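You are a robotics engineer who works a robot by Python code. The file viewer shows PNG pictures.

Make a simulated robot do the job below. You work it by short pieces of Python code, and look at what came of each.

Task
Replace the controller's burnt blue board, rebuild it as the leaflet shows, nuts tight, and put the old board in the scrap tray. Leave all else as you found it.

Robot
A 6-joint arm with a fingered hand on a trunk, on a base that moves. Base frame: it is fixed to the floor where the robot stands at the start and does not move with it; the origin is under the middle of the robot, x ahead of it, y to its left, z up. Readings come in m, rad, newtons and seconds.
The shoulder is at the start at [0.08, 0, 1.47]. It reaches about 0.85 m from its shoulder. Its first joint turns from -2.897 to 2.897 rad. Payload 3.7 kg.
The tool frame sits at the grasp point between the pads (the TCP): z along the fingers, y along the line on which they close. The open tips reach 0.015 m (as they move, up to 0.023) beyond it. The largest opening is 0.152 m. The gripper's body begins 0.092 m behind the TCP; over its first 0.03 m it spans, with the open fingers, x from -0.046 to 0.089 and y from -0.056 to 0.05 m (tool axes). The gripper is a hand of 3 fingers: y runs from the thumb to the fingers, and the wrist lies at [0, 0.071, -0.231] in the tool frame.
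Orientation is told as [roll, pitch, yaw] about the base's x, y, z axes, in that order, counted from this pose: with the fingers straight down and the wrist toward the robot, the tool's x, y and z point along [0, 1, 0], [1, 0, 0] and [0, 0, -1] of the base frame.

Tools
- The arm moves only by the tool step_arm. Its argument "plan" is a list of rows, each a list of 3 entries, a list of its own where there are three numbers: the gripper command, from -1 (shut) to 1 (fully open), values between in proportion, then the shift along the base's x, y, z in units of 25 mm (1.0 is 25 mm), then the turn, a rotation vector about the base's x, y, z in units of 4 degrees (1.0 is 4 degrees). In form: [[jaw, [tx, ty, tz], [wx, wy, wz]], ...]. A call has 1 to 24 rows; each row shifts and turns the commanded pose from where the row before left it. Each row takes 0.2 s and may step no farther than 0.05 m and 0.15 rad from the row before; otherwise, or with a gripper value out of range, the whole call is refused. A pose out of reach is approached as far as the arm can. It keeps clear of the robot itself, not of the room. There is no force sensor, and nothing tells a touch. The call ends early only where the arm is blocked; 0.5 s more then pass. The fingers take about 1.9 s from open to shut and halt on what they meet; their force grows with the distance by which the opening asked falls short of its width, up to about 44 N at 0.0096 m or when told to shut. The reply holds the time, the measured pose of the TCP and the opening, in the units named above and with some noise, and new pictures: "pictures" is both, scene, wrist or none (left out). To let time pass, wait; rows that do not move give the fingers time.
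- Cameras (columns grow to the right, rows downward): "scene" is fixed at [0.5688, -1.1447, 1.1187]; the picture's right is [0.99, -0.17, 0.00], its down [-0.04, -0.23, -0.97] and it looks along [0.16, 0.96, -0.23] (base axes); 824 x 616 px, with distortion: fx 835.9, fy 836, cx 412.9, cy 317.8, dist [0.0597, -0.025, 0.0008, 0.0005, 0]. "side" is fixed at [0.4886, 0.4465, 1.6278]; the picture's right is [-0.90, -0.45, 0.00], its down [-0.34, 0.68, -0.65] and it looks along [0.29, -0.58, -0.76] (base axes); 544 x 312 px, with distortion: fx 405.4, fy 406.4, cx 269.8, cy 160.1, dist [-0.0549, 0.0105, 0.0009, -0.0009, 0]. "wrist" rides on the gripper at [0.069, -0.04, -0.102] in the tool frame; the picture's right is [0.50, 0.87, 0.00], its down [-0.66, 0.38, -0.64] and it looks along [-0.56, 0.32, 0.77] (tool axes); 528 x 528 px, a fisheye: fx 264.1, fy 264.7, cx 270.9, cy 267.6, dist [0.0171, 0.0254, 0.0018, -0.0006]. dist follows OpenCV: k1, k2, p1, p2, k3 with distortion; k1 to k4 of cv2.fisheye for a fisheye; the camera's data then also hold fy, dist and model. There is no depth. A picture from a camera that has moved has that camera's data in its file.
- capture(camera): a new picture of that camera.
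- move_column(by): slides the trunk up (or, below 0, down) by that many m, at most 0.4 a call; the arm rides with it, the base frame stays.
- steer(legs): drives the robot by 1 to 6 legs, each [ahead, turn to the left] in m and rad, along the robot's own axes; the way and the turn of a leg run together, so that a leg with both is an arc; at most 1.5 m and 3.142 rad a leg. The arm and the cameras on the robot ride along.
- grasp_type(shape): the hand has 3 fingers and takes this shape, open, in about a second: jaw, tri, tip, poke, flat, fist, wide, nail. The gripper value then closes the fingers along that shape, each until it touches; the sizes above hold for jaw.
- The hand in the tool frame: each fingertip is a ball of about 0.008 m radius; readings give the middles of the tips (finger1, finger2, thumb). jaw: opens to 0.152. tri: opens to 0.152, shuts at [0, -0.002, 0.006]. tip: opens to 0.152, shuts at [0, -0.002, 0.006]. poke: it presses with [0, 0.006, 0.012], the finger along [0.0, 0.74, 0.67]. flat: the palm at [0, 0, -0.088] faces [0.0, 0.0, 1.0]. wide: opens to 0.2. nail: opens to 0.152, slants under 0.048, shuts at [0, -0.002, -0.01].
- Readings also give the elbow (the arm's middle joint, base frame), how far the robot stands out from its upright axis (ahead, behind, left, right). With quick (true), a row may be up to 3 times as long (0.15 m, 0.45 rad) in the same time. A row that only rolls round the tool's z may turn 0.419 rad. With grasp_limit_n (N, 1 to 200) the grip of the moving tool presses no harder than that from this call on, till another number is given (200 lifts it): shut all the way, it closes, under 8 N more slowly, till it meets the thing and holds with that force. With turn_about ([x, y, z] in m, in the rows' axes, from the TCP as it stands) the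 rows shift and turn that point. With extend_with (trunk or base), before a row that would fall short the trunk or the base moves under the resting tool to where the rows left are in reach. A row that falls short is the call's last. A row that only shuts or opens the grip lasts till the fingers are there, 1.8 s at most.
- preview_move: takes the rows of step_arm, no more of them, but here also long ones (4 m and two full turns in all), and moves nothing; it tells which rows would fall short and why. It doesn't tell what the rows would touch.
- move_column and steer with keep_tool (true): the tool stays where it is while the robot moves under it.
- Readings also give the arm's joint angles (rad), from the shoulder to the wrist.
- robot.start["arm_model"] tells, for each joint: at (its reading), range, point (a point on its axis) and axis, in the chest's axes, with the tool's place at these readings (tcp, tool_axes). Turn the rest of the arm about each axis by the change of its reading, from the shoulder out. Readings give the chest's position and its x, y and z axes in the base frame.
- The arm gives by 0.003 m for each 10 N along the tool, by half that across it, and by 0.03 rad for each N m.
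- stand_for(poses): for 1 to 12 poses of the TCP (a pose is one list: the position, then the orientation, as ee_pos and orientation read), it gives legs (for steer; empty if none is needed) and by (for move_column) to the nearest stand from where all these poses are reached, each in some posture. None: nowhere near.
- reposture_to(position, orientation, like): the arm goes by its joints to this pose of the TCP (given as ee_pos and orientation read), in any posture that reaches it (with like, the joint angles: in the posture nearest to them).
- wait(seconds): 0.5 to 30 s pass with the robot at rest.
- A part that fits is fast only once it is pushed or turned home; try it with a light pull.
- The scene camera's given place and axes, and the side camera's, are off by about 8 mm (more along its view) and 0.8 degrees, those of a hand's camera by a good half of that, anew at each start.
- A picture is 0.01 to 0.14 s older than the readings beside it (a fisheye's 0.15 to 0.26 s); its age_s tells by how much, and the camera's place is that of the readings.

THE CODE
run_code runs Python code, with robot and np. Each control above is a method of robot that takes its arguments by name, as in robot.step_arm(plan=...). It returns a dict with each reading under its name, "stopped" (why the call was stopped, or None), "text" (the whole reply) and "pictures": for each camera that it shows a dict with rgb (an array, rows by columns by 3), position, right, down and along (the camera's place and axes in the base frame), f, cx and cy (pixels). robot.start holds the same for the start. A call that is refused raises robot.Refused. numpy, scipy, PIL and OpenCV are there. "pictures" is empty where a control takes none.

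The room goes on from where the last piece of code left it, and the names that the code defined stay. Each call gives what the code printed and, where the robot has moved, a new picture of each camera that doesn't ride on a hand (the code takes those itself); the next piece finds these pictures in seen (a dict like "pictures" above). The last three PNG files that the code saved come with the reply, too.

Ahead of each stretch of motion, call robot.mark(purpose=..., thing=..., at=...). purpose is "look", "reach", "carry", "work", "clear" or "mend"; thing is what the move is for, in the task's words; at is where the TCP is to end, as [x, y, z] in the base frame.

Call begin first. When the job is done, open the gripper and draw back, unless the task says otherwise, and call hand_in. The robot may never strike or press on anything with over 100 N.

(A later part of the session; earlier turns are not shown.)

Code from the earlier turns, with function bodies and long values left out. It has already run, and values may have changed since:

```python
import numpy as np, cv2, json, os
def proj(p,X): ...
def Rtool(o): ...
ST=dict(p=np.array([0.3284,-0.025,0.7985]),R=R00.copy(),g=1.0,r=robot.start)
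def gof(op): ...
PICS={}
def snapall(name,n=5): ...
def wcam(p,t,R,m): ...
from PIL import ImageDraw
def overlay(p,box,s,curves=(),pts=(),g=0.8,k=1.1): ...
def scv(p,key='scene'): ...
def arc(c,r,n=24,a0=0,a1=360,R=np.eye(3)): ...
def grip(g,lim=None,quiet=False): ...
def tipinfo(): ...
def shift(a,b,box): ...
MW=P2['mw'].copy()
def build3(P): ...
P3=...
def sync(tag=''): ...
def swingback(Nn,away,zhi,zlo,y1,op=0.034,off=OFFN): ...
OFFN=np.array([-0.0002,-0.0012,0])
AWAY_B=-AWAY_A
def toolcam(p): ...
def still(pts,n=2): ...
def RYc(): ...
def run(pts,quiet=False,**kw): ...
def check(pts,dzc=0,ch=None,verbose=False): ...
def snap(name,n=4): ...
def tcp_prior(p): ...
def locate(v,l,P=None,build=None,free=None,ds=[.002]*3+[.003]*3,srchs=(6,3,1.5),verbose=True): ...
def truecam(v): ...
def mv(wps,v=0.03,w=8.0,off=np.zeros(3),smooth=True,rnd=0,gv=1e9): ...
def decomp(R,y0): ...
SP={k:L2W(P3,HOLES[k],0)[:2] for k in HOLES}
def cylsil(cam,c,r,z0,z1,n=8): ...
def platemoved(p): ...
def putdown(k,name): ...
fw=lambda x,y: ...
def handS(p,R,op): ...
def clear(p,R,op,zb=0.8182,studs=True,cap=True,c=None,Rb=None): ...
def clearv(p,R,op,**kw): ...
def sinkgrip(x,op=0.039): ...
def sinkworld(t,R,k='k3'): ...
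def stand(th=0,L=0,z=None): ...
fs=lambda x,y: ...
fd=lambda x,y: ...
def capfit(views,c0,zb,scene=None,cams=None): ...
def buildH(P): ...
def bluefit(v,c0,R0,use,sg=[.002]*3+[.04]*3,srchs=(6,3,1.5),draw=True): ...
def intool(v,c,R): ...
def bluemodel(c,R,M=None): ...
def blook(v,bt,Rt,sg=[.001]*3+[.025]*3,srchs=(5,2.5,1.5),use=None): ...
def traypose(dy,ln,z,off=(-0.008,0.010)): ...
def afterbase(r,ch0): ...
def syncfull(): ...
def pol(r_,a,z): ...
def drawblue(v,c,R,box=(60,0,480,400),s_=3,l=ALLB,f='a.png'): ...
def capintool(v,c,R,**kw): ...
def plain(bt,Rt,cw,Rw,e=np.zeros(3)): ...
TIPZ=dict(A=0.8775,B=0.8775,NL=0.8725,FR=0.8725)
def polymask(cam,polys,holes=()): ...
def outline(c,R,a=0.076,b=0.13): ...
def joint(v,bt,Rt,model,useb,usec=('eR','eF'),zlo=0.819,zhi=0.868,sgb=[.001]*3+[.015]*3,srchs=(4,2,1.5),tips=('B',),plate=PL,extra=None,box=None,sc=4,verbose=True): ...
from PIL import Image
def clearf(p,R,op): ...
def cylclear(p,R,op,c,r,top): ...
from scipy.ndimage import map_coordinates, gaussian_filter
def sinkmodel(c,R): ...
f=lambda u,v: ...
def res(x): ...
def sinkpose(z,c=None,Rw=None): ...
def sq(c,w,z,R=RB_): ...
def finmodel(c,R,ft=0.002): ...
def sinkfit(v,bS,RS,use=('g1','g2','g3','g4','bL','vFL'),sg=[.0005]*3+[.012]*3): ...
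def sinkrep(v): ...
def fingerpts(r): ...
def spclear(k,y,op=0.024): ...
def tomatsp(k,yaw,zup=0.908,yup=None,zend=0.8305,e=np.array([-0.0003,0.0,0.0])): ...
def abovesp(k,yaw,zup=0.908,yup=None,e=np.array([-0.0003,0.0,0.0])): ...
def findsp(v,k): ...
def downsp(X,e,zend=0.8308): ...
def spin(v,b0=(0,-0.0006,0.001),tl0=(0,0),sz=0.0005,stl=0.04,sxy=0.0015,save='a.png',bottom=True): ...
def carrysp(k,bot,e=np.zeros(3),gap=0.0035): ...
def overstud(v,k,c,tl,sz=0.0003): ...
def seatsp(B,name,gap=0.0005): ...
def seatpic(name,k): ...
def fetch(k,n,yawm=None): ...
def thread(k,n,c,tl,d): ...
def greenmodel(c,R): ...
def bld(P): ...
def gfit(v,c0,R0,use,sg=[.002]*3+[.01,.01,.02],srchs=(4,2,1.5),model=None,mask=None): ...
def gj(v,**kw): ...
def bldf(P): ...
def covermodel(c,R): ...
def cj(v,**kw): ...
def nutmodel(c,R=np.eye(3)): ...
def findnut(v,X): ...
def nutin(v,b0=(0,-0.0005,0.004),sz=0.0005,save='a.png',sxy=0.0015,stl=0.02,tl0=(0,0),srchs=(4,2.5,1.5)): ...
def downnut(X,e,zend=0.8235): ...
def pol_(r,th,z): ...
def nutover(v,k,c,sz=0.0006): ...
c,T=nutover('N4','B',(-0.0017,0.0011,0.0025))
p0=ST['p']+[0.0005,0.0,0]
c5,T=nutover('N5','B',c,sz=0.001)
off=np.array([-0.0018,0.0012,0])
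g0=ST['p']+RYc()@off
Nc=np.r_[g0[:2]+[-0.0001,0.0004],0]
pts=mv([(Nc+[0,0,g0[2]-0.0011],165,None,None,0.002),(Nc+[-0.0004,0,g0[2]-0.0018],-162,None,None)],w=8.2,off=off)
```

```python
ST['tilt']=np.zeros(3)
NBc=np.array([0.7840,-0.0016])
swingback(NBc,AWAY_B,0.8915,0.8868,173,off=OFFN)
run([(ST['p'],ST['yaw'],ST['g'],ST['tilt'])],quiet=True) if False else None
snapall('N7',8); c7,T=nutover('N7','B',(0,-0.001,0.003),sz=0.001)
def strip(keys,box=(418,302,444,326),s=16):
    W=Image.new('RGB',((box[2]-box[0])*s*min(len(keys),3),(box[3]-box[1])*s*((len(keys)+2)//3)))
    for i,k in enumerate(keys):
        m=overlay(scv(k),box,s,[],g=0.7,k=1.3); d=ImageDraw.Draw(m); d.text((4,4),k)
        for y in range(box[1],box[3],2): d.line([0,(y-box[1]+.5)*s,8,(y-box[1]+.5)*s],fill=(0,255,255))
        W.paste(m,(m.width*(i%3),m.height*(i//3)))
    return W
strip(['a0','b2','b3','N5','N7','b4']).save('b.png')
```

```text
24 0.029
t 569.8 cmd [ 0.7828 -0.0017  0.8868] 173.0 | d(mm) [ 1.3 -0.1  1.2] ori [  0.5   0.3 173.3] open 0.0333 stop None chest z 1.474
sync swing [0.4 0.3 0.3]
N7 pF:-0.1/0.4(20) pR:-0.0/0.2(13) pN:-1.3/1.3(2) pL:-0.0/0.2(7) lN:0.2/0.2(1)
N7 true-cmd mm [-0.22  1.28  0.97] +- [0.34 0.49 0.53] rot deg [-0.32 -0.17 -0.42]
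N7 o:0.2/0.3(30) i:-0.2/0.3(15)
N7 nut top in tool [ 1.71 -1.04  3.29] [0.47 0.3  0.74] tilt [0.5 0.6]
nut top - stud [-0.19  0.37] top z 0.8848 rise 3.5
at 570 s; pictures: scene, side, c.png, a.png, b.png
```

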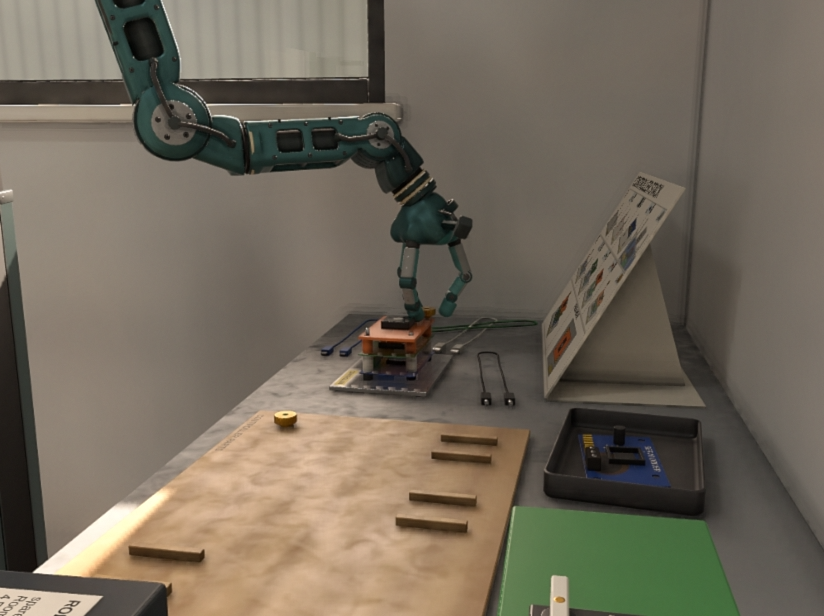

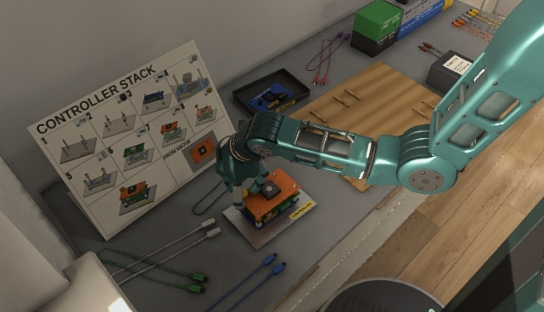

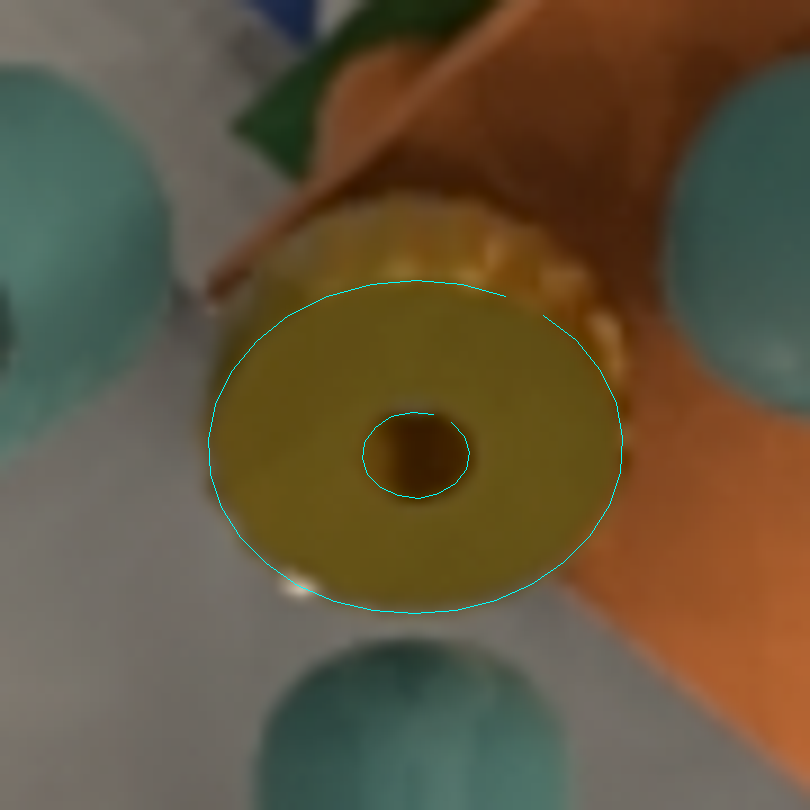

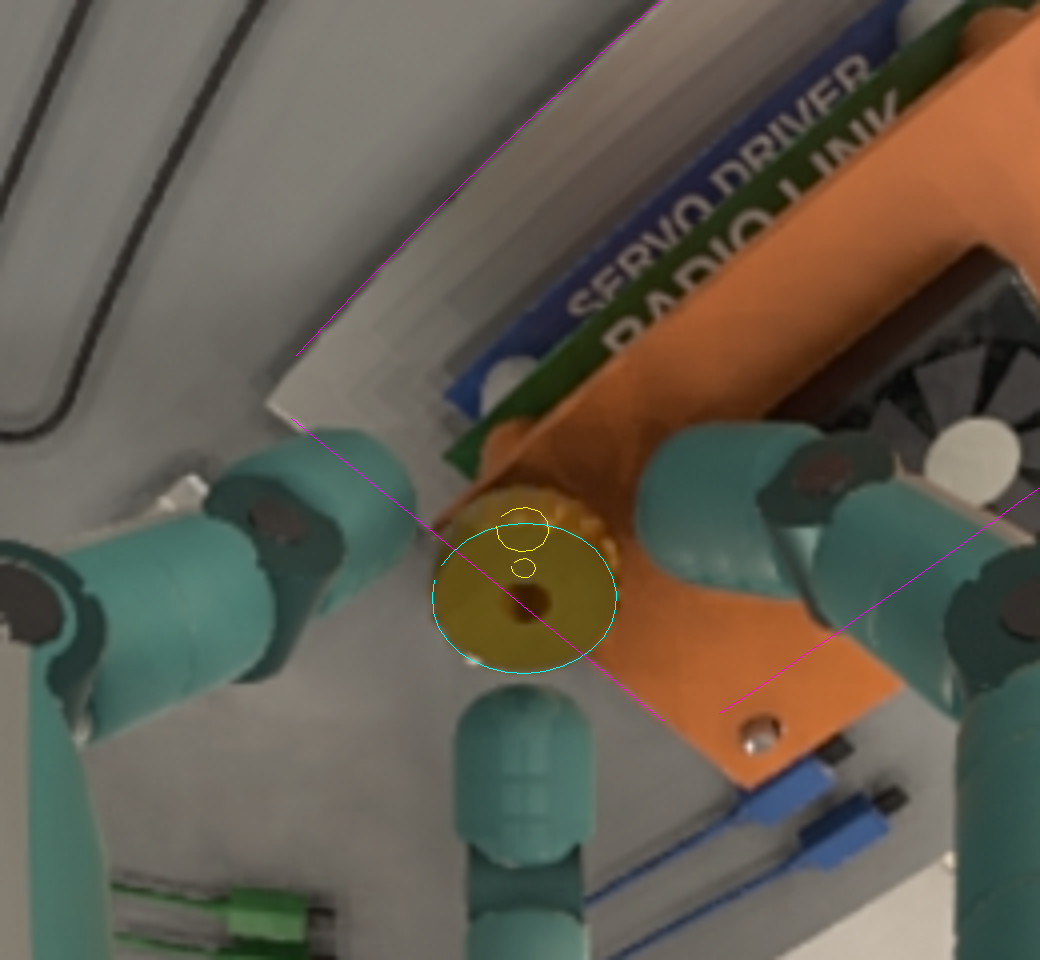

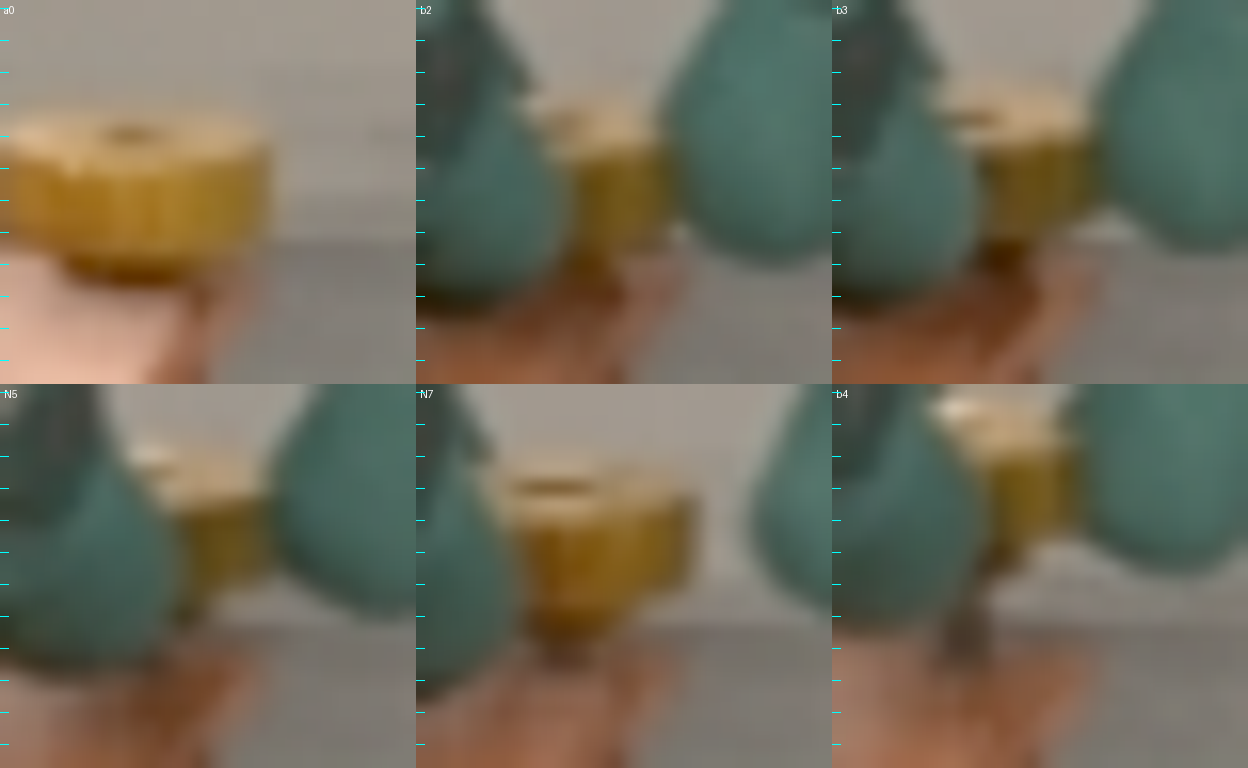

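```python
def bore(v,x0,x1,y0,y1):
    "row of the dark bore on the nut's top in the scene picture"
    g=PICS[v]['scene']['rgb'].astype(float)[y0:y1,x0:x1].sum(2).mean(1); return np.round(g,0)
def stroke(k,v,y1,rise,lim=12,g=0.019,press=0.0004,c0=(0,-0.001,0.0035)):
    grip(gof(g),lim,quiet=True); sync('grip')
    snap(v+'g',3); c,_=nutin(v+'g',b0=c0,sz=0.0004,save='c.png'); off=np.r_[c[:2]*[1,1],0]
    assert np.linalg.norm(off)<0.0035
    g0=ST['p']+RYc()@off; dz=0.0008*(ST['yaw']-y1)/360
    pts=mv([(g0+[-0.0003,0.0002,-dz-press],y1,None,None)],w=8.2,off=off); m=check(pts); assert m>0.02,m
    run(still(pts,2)); sync('stroke'); tipinfo()
    snapall(v); return off
def back(k,v,Nc,away,y1,zlo):
    swingback(Nc,away,0.8915,zlo,y1,off=OFFN); snapall(v,8)
off=stroke('B','N8',-162,2.75,c0=(0.001,-0.001,0.0038))
c8,T=nutover('N8','B',np.r_[off[:2],0.0035],sz=0.0006)
NBc=np.array([0.7840,-0.0026])
back('B','N9',NBc,AWAY_B,173,0.8860)
c9,T=nutover('N9','B',(0,-0.001,0.0038),sz=0.0006)
strip(['a0','N7','N9']).save('b.png'); platemoved(PICS['N9'])
```

```text
N8g o:0.1/0.2(25) i:-0.3/0.3(16)
N8g nut top in tool [-0.3  -0.06  3.81] [0.28 0.2  0.38] tilt [0.3 0.2]
t 580.7 cmd [ 0.7831 -0.0011  0.886 ] -162.0 | d(mm) [0.4 0.2 0.3] ori [   0.2    0.5 -162.1] open 0.0235 stop None chest z 1.4748
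sync stroke [-0.1 -0.4  1.5]
tips [[16.2, 9.3, 4.9], [-15.4, 9.0, 3.8], [-0.1, -18.2, 6.4]] centre [0.5 0. ] r 18.2
N8 pF:-0.0/0.2(20) pR:0.0/0.1(6) pL:0.0/0.2(5)
N8 true-cmd mm [ 0.69 -0.32 -0.27] +- [0.33 0.43 0.53] rot deg [-0.06 -0.33 -0.03]
N8 o:0.1/0.2(24) i:-0.3/0.3(16)
N8 nut top in tool [ 0.62 -0.17  3.53] [0.36 0.24 0.53] tilt [ 0.1 -0.1]
nut top - stud [ 0.01 -0.16] top z 0.8836 rise 2.32
24 0.029
t 587.5 cmd [ 0.7828 -0.0027  0.886 ] 173.0 | d(mm) [ 1.4 -0.2  1.2] ori [  0.6   0.5 173.3] open 0.0338 stop None chest z 1.4745
sync swing [-0.8  0.2 -0.2]
N9 pF:-0.0/0.1(20) pR:-0.1/0.2(14) pN:-0.4/0.4(2) pL:0.0/0.3(5) lN:0.3/1.0(4)
N9 true-cmd mm [ 1.44 -0.02  0.05] +- [0.3  0.47 0.53] rot deg [-0.43 -0.27  0.38]
N9 o:0.0/0.2(28) i:-0.2/0.2(16)
N9 nut top in tool [-0.6  -0.53  3.69] [0.35 0.23 0.52] tilt [ 0.  -0.1]
nut top - stud [0.04 0.29] top z 0.8821 rise 0.84
plate shift px (scene) [0.62 0.02] [1.21 0.17]
at 587 s; pictures: scene, side, c.png, a.png, b.png
```

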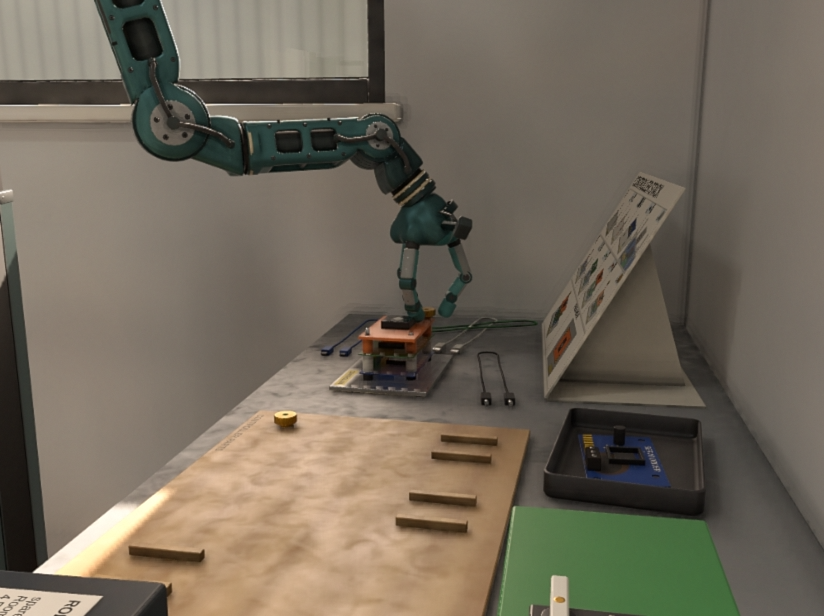

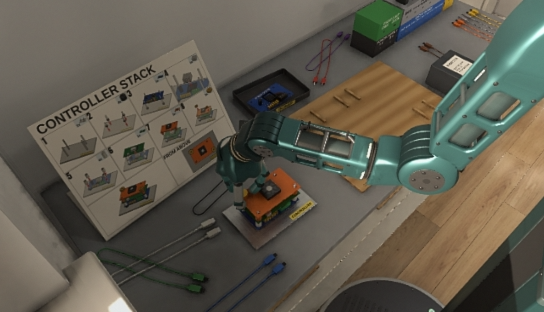

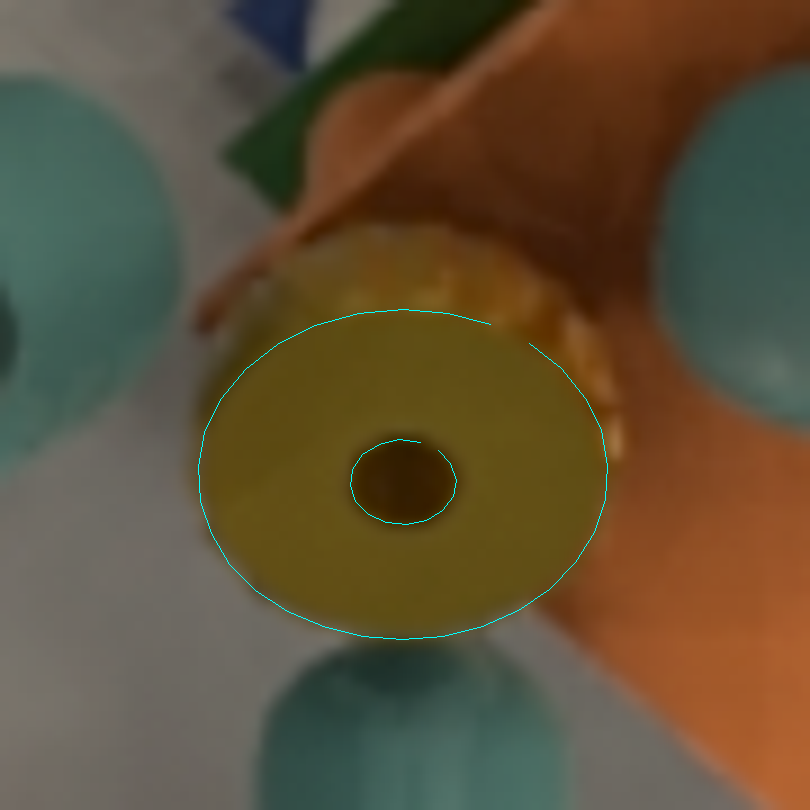

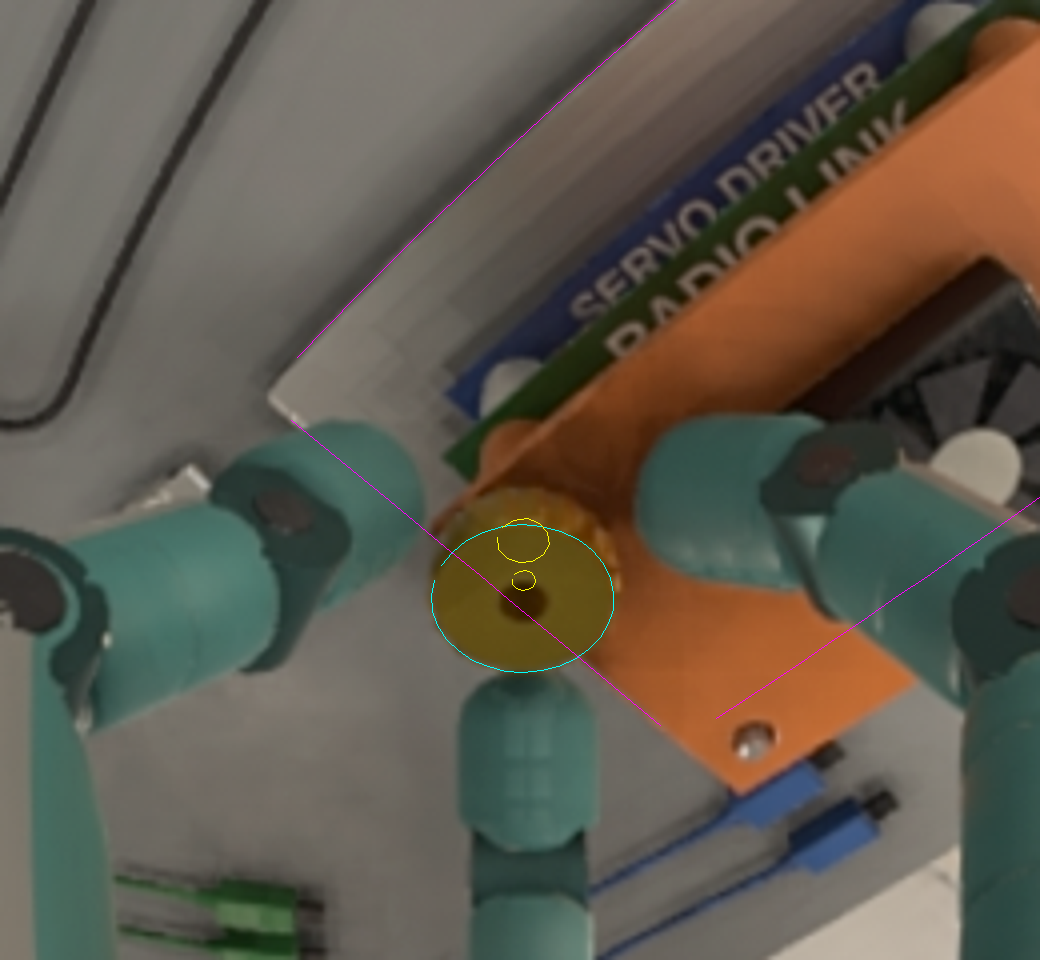

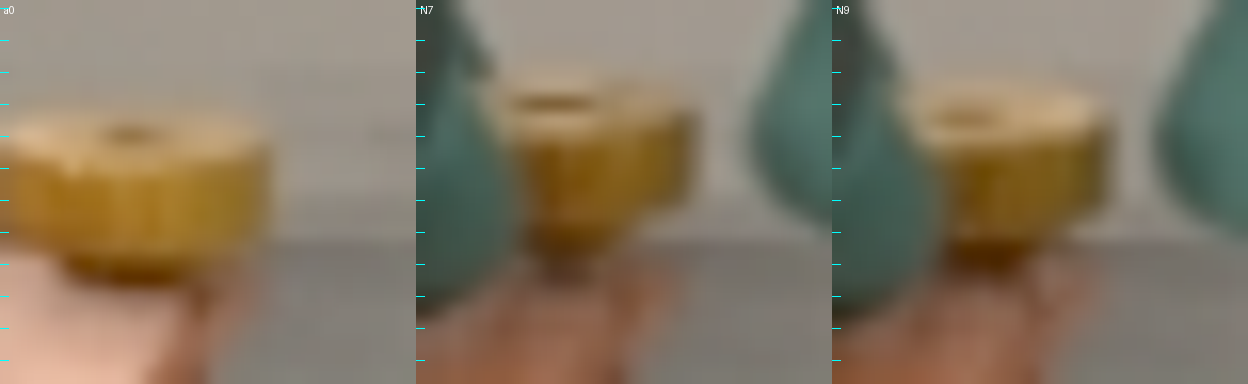

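```python
def pm(v,ref):
    a,b=PICS[ref]['scene'],PICS[v]['scene']; s1=shift(a,b,(324,372,356,396)); s2=shift(a,b,(410,384,440,400)); print(v,'plate shift px',s1,s2); return s1,s2
def nutrow(v,cols,y0,y1):
    "front top edge of the nut (top face -> side), gradient centroid"
    g=PICS[v]['scene']['rgb'].astype(float)[y0:y1,cols[0]:cols[1]].mean(1); g=g[:,2]+0.5*g[:,1]
    d=np.maximum(-(g[1:]-g[:-1]),0); j=d.argmax(); idx=np.arange(max(j-1,0),min(j+2,len(d))); return y0+0.5+np.sum(d[idx]*idx)/d[idx].sum()
off=stroke('B','N10',-162,1.7,c0=(-0.0006,-0.0005,0.0037))
back('B','N11',NBc,AWAY_B,173,0.8855)
c9,T=nutover('N11','B',(0,-0.001,0.0038),sz=0.0006)
strip(['a0','N7','N9','N11','b2','b3']).save('b.png'); pm('N11','N4')
r0=nutrow('a0',(429,433),307,316)
for k in ['a0','a1','b2','b3','N5','N7','N9','N11']: print(k,round((r0-nutrow(k,(429,433),305,316))*1.42,2))
```

```text
sync grip [ 0.8 -0.  -0. ]
N10g o:0.0/0.2(27) i:-0.2/0.2(16)
N10g nut top in tool [-1.   -0.15  3.66] [0.28 0.2  0.38] tilt [ 0.1 -0.1]
t 598.1 cmd [ 0.7829 -0.0023  0.8846] -162.0 | d(mm) [-0.2  0.6  1.1] ori [   0.6    0.5 -161.8] open 0.0241 stop None chest z 1.4742
sync stroke [ 0.3 -0.2  1.5]
tips [[15.9, 9.5, 5.8], [-15.3, 9.4, 5.2], [0.4, -18.0, 4.7]] centre [0.3 0.2] r 18.2
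24 0.035
t 605.3 cmd [ 0.7828 -0.0027  0.8855] 173.0 | d(mm) [-0.4  1.3  1. ] ori [  0.7   0.3 172.7] open 0.0328 stop None chest z 1.4737
N11 pF:-0.0/0.1(20) pR:0.1/0.3(14) pN:-0.2/0.4(3) pL:0.5/0.5(5) lN:-0.7/0.7(2)
N11 true-cmd mm [-0.22 -1.31 -0.82] +- [0.31 0.48 0.59] rot deg [-0.51 -0.16 -0.41]
N11 o:-0.1/0.2(27) i:-0.2/0.2(16)
N11 nut top in tool [-1.98 -0.73  3.66] [0.36 0.23 0.52] tilt [-0.2 -0.1]
nut top - stud [-0.46  0.12] top z 0.881 rise -0.29
N11 plate shift px [-0.17  0.03] [ 0.92 -0.34]
a0 0.0
a1 -0.02
b2 1.01
b3 1.8
N5 3.78
N7 2.75
N9 1.91
N11 1.36
at 607 s; pictures: scene, side, c.png, a.png, b.png
```

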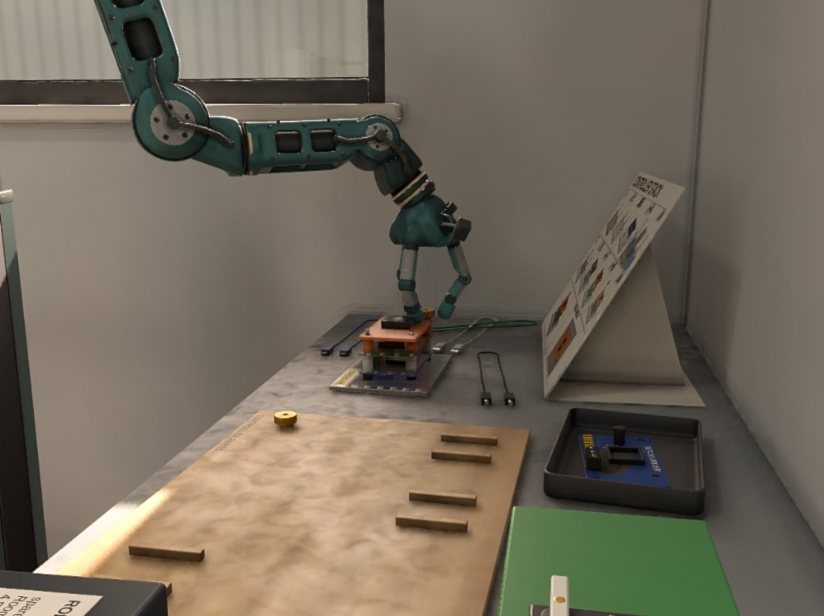

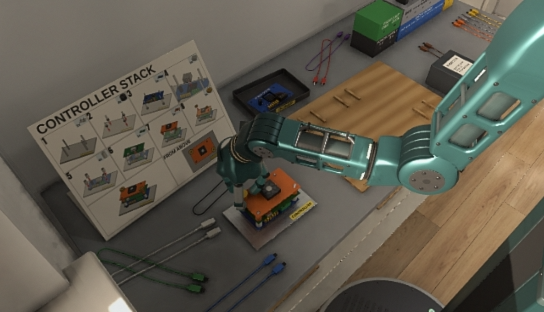

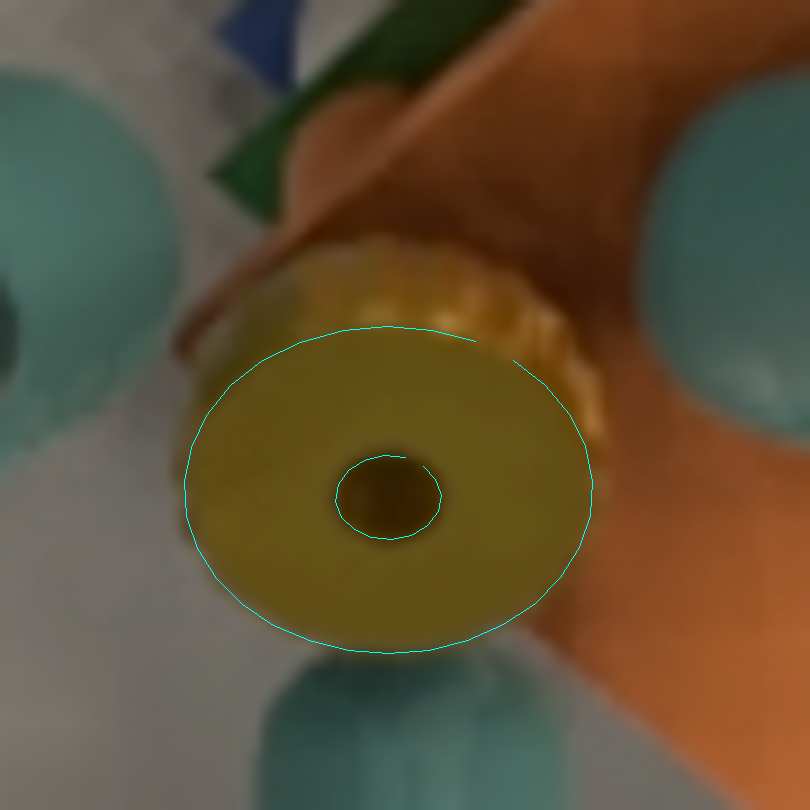

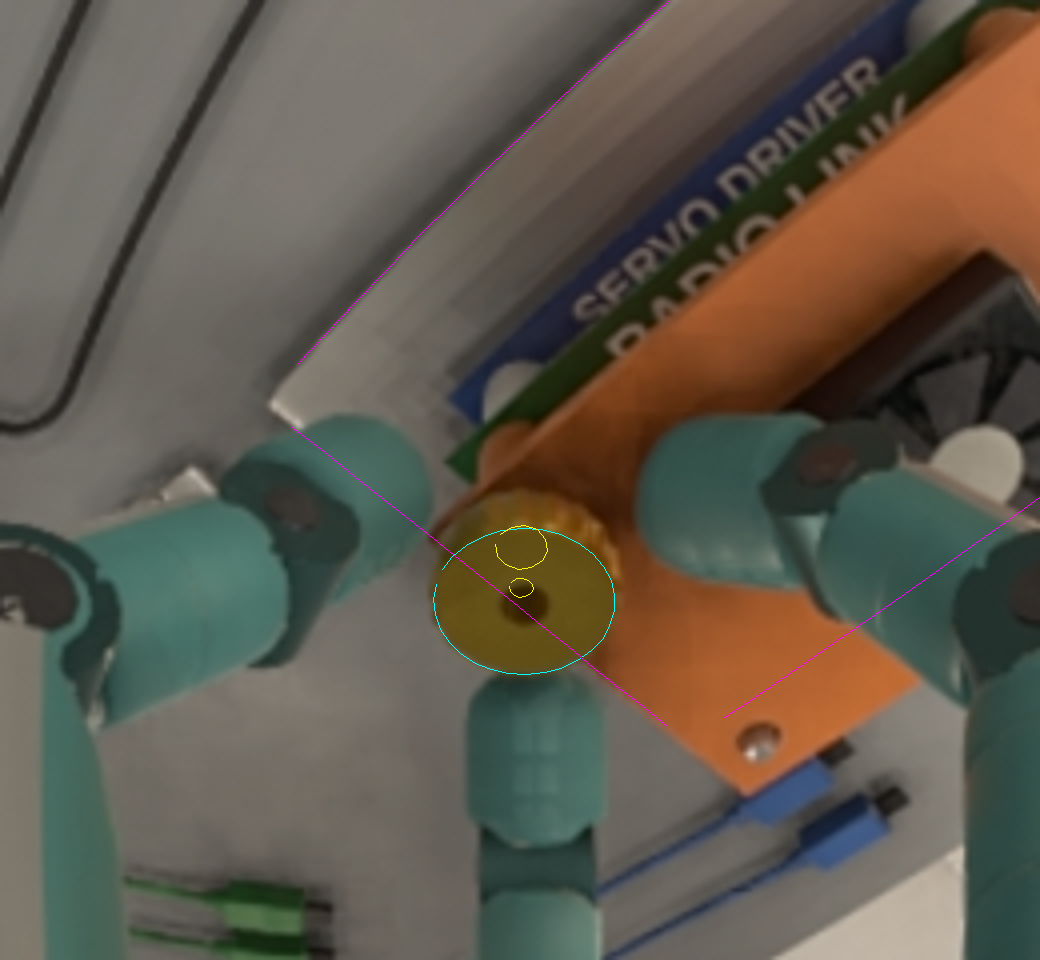

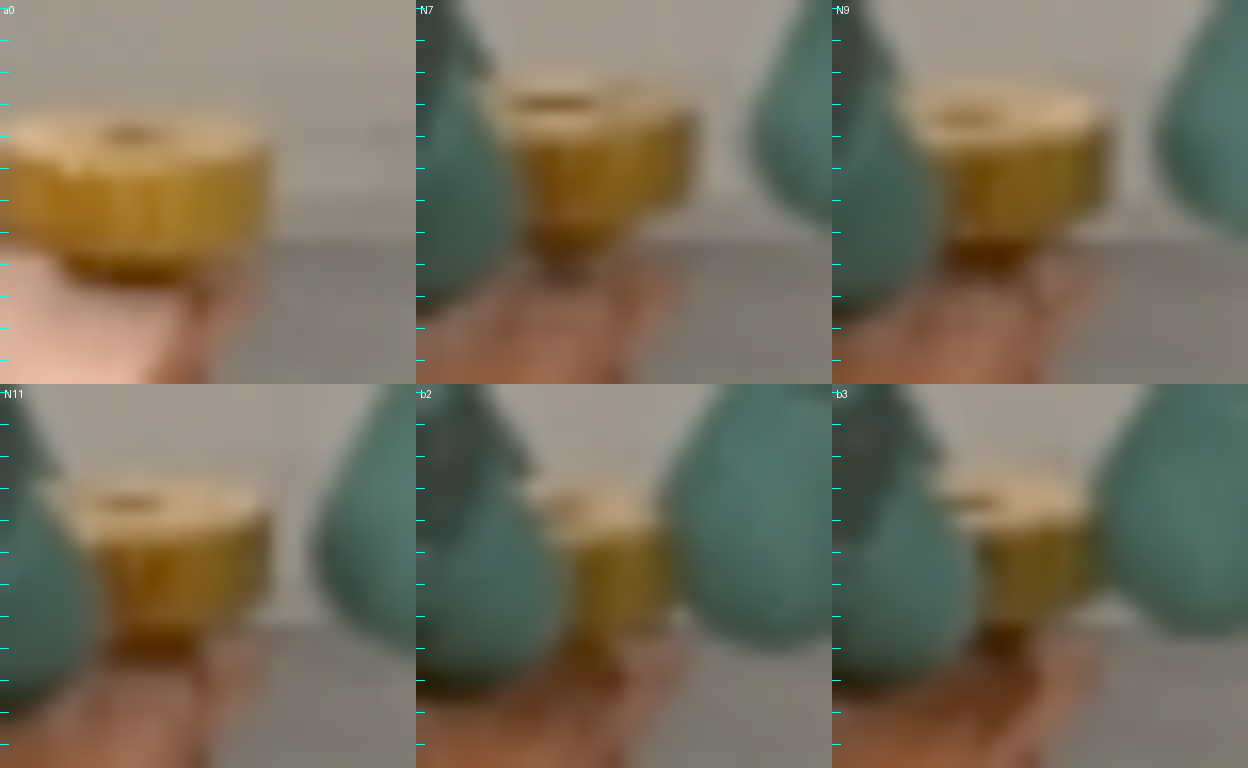

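```python
run([(ST['p']+RYc()@[-0.0014,0,0]+[0,0,0.0005],ST['yaw'],gof(0.030),ST['tilt'])],quiet=True)
off=stroke('B','N12',-162,1.0,c0=(-0.0006,-0.0005,0.0037),press=0.0)
pm('N12','N4'); print(ST['r']['orientation'])
back('B','N13',np.array([0.7840,-0.0020]),AWAY_B,173,0.8853)
c9,T=nutover('N13','B',(0,-0.001,0.0038),sz=0.0006)
strip(['a0','N11','N13']).save('b.png'); pm('N13','N4')
for k in ['a0','N7','N9','N11','N13']: print(k,round((r0-nutrow(k,(429,433),305,316))*1.42,2))
```

```text
N12g o:0.0/0.2(22) i:-0.3/0.3(16)
N12g nut top in tool [-0.57 -0.5   3.66] [0.29 0.21 0.38] tilt [-0.1 -0. ]
t 619.5 cmd [ 0.7829 -0.0013  0.8853] -162.0 | d(mm) [0.5 0.8 0.9] ori [   0.6    0.6 -161.5] open 0.0198 stop None chest z 1.4745
tips [[17.2, 9.8, 5.9], [-14.4, 8.9, 6.0], [-0.4, -18.2, 6.2]] centre [1.7 0. ] r 18.3
N12 plate shift px [-0.15  0.02] [ 0.7  -0.37]
[0.01, 0.01, -2.819]
24 0.022
t 627.2 cmd [ 0.7828 -0.0021  0.8853] 173.0 | d(mm) [-1.6  0.1  0.8] ori [  0.7   0.5 173.2] open 0.035 stop None chest z 1.4737
N13 pF:-0.0/0.1(20) pR:0.2/0.2(14) pN:-0.9/0.9(3) pL:0.3/0.3(5) lN:-0.1/0.4(3)
N13 true-cmd mm [-0.45 -1.44  0.31] +- [0.3  0.48 0.58] rot deg [-0.54 -0.24 -0.18]
N13 o:0.1/0.3(30) i:-0.1/0.1(16)
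N13 nut top in tool [-0.68 -1.51  3.92] [0.36 0.23 0.53] tilt [0.4 0.5]
nut top - stud [-0.08 -0.8 ] top z 0.8817 rise 0.39
N13 plate shift px [-0.17  0.03] [ 0.76 -0.44]
a0 0.0
N7 2.75
N9 1.91
N11 1.36
N13 0.98
at 628 s; pictures: scene, side, c.png, a.png, b.png
```

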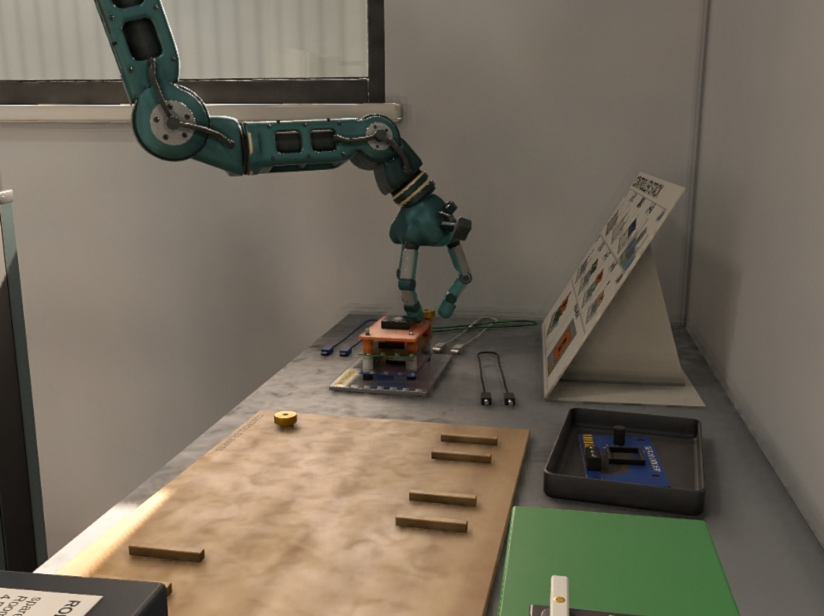

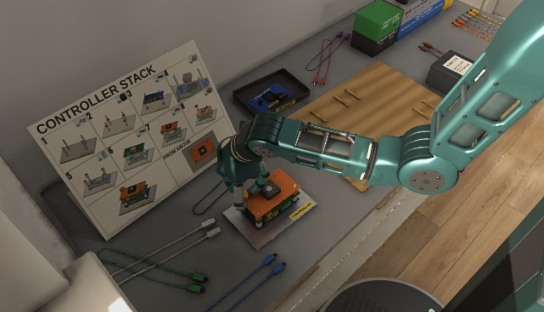

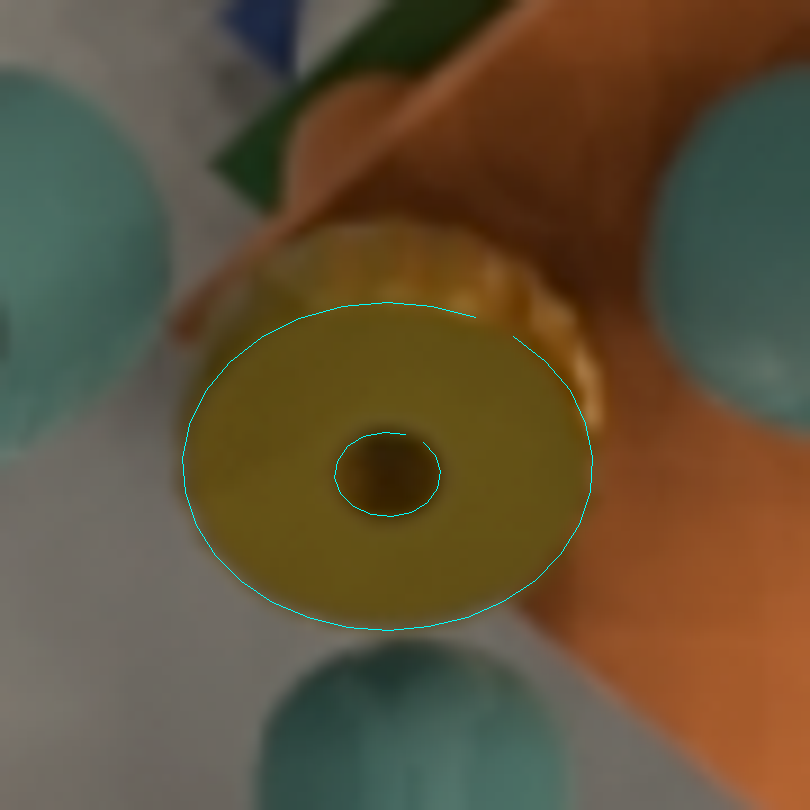

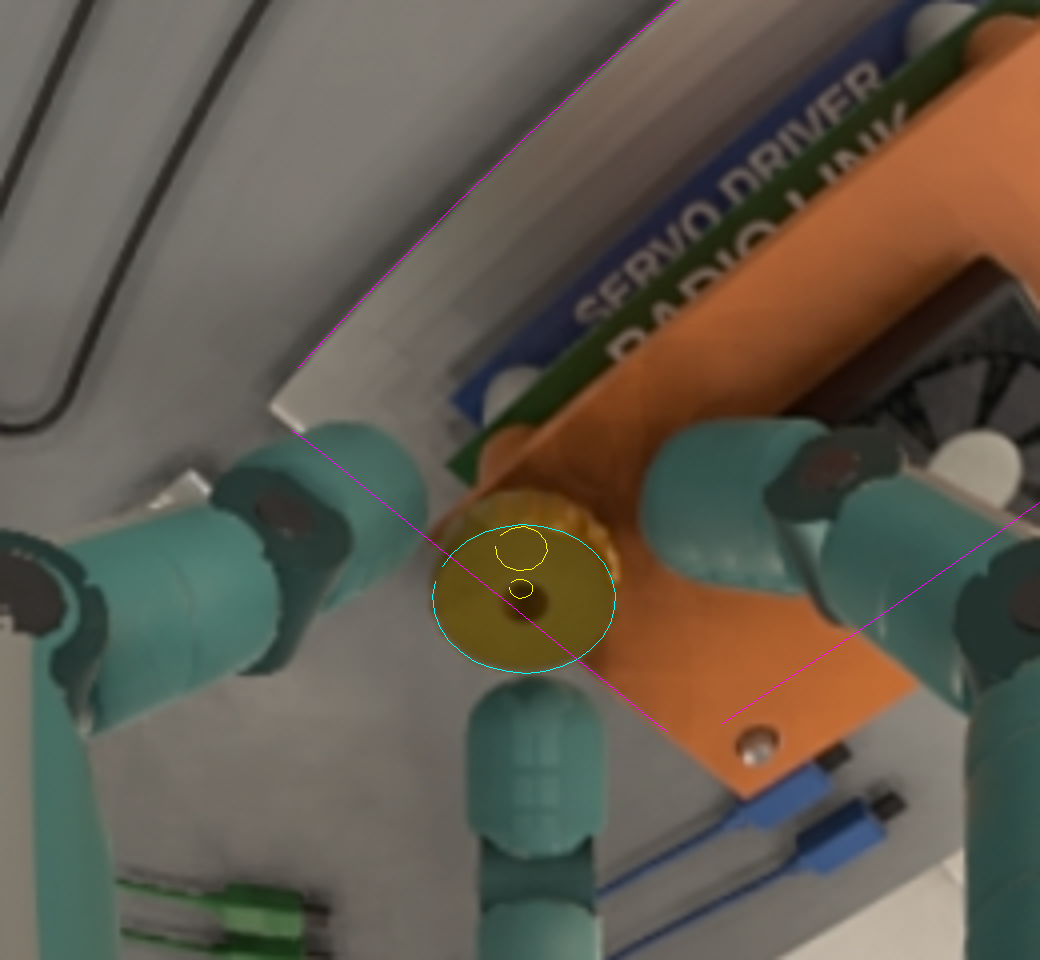

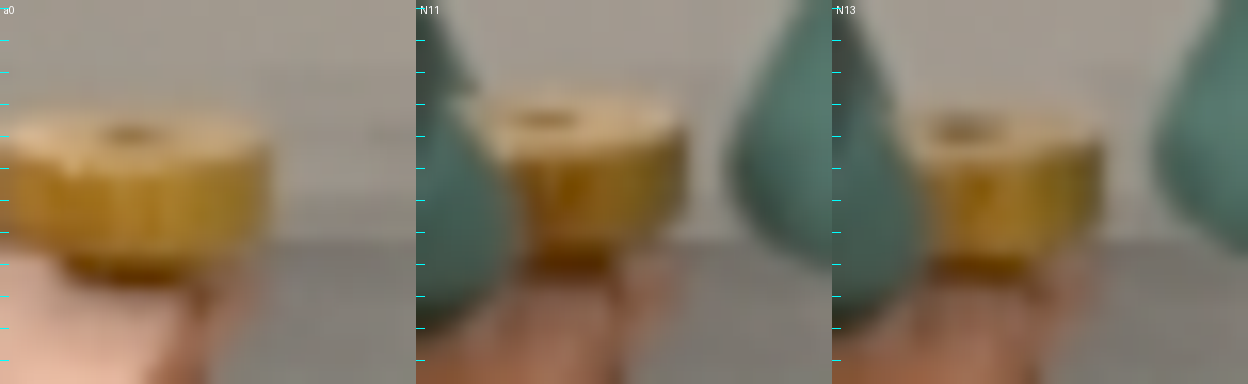

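```python
def twist():
    f=np.array(ST['r']['fingertips']); c=f[:,:2].mean(0); a=np.degrees(np.arctan2(f[:,1]-c[1],f[:,0]-c[0])); return float(np.mean((a-[30,150,-90]+180)%360-180))
def lag(): return decomp(Rtool(ST['r']['orientation']),ST['yaw'])[0]-ST['yaw']
TS=[]
def tstep(dy,v,ref,off,dz=None,w=8.2):
    g0=ST['p']+RYc()@off; dz=0.0008*dy/360 if dz is None else dz
    pts=mv([(g0+[0,0,-dz],ST['yaw']-dy,None,None)],w=w,off=off); assert check(pts)>0.015
    run(still(pts,2),quiet=True); snapall(v,4)
    s1=shift(PICS[ref]['scene'],PICS[v]['scene'],(324,372,356,396))
    print(v,'yaw',round(ST['yaw'],1),'lag',round(lag(),2),'finger twist',round(twist(),1),'open',ST['r']['opening'],'plate',s1); TS.append(v); return s1
def tstrip(keys,s=5):
    W=Image.new('RGB',(90*s*min(len(keys),3),90*s*((len(keys)+2)//3)))
    for i,k in enumerate(keys):
        tc=toolcam(PICS[k]); u=proj(tc,[0,0,0.006])[0].astype(int); m=overlay(tc,(u[0]-45,u[1]-50,u[0]+45,u[1]+40),s,[],g=0.7,k=1.3); ImageDraw.Draw(m).text((4,4),k); W.paste(m,(m.width*(i%3),m.height*(i//3)))
    return W
grip(gof(0.019),12,quiet=True); sync('grip')
snapall('N14',4); c,_=nutin('N14',b0=(-0.0007,-0.001,0.0038),sz=0.0004,save='c.png'); off=np.r_[c[:2],0]; print('twist',twist(),'lag',lag())
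tstep(100,'N15','N13',off)
tstrip(['N14','N15']).save('a.png')
```

```text
N14 o:-0.1/0.3(19) i:-0.2/0.2(16)
N14 nut top in tool [-1.57 -0.86  3.78] [0.28 0.2  0.38] tilt [ 0.  -0.1]
twist -0.7327808651484133 lag 0.1466997644456285
N15 yaw 73.0 lag 0.51 finger twist 0.3 open 0.0215 plate [ 0.09 -0.06]
at 633 s; pictures: scene, side, c.png, a.png
```

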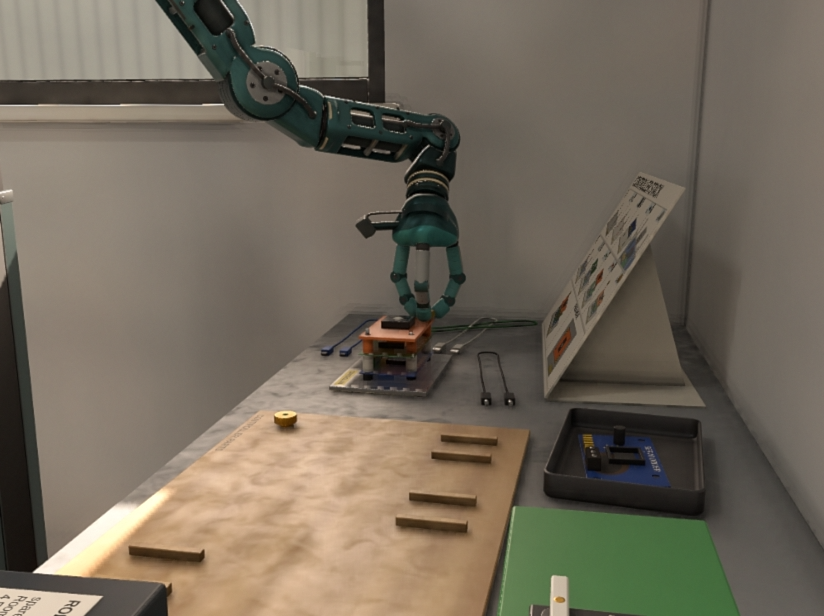

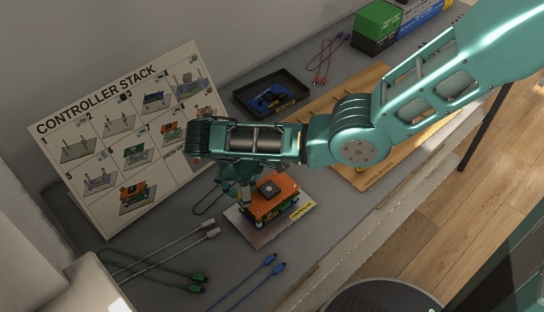

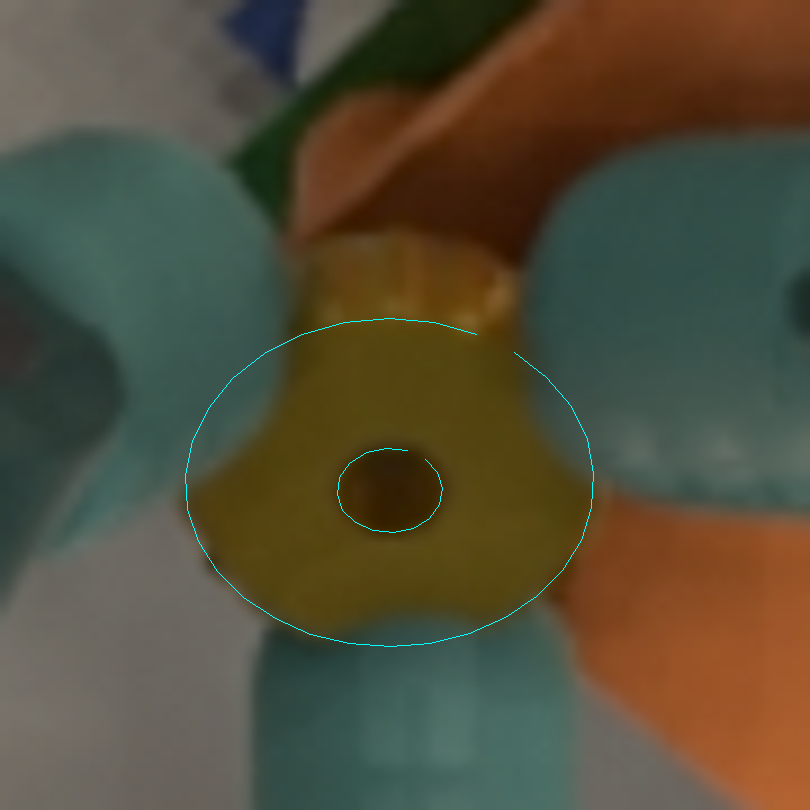

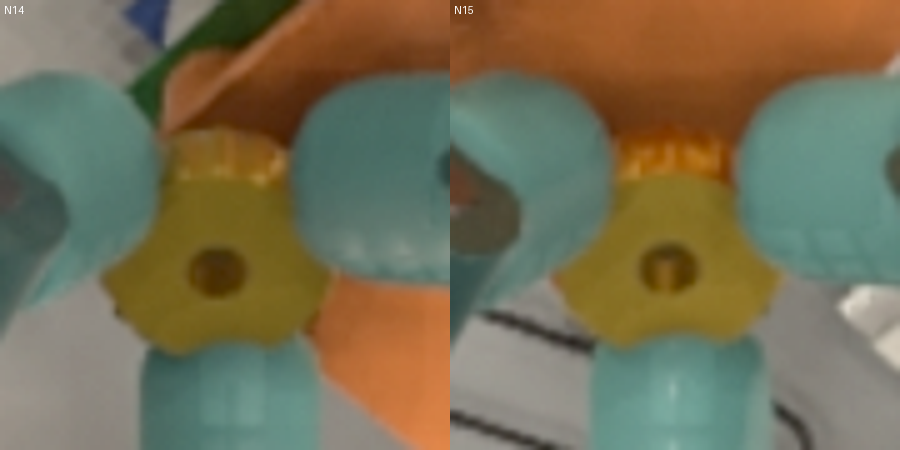

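```python
def unwrapnut(v,c,a0=-75,a1=15,n=180):
    tc=toolcam(PICS[v]); a=np.radians(np.linspace(a0,a1,n)); rows=[]
    for h in np.linspace(-0.0035,0.008,24):
        r=0.012+min(h,0); X=np.stack([c[0]+r*np.cos(a),c[1]+r*np.sin(a),0*a+c[2]+max(h,0)],1); uv=proj(tc,X)
        rows.append(np.stack([map_coordinates(tc['rgb'][...,k].astype(float),[uv[:,1],uv[:,0]],order=3) for k in range(3)],-1))
    return np.array(rows)
def ustrip(keys):
    W=Image.new('RGB',(900,125*len(keys)))
    for i,k in enumerate(keys):
        c,_=nutin(k,b0=(-0.001,-0.0005,0.0038),sz=0.0002,save='tmp.jpg'); U=unwrapnut(k,c); U=np.clip(U/np.percentile(U,98)*255,0,255).astype(np.uint8)
        m=Image.fromarray(U).resize((900,120),Image.BICUBIC); d=ImageDraw.Draw(m); d.text((4,4),k+' %.0f'%PICS[k]['cmd'][1])
        for x in range(0,900,100): d.line([x,0,x,8],fill=(0,255,255))
        W.paste(m,(0,125*i))
    return W
for i,v in enumerate(['N16','N17']):
    s1=tstep(27,v,'N13',off)
    if np.abs(s1).max()>0.5 or lag()>1.1: break
ustrip(['N14']+TS).save('b.png'); tstrip(['N14']+TS).save('a.png')
```

```text
N16 yaw 46.0 lag 0.35 finger twist -0.6 open 0.0216 plate [ 0.07 -0.05]
N17 yaw 19.0 lag 0.36 finger twist -0.3 open 0.0215 plate [ 0.01 -0.03]
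N14 o:-0.1/0.3(19) i:-0.2/0.2(16)
N14 nut top in tool [-1.58 -0.86  3.79] [0.19 0.16 0.2 ] tilt [ 0.  -0.1]
N15 o:0.1/0.3(18) i:-0.2/0.2(16)
N15 nut top in tool [-1.05 -0.93  3.8 ] [0.19 0.16 0.2 ] tilt [ 0.1 -0. ]
N16 o:0.0/0.4(23) i:-0.1/0.1(16)
N16 nut top in tool [-0.92 -1.09  3.8 ] [0.19 0.16 0.2 ] tilt [ 0.1 -0.3]
N17 o:0.1/0.2(18) i:-0.2/0.2(16)
N17 nut top in tool [-1.33 -1.17  3.81] [0.19 0.16 0.2 ] tilt [ 0.2 -0.1]
at 637 s; pictures: scene, side, b.png, a.png
```

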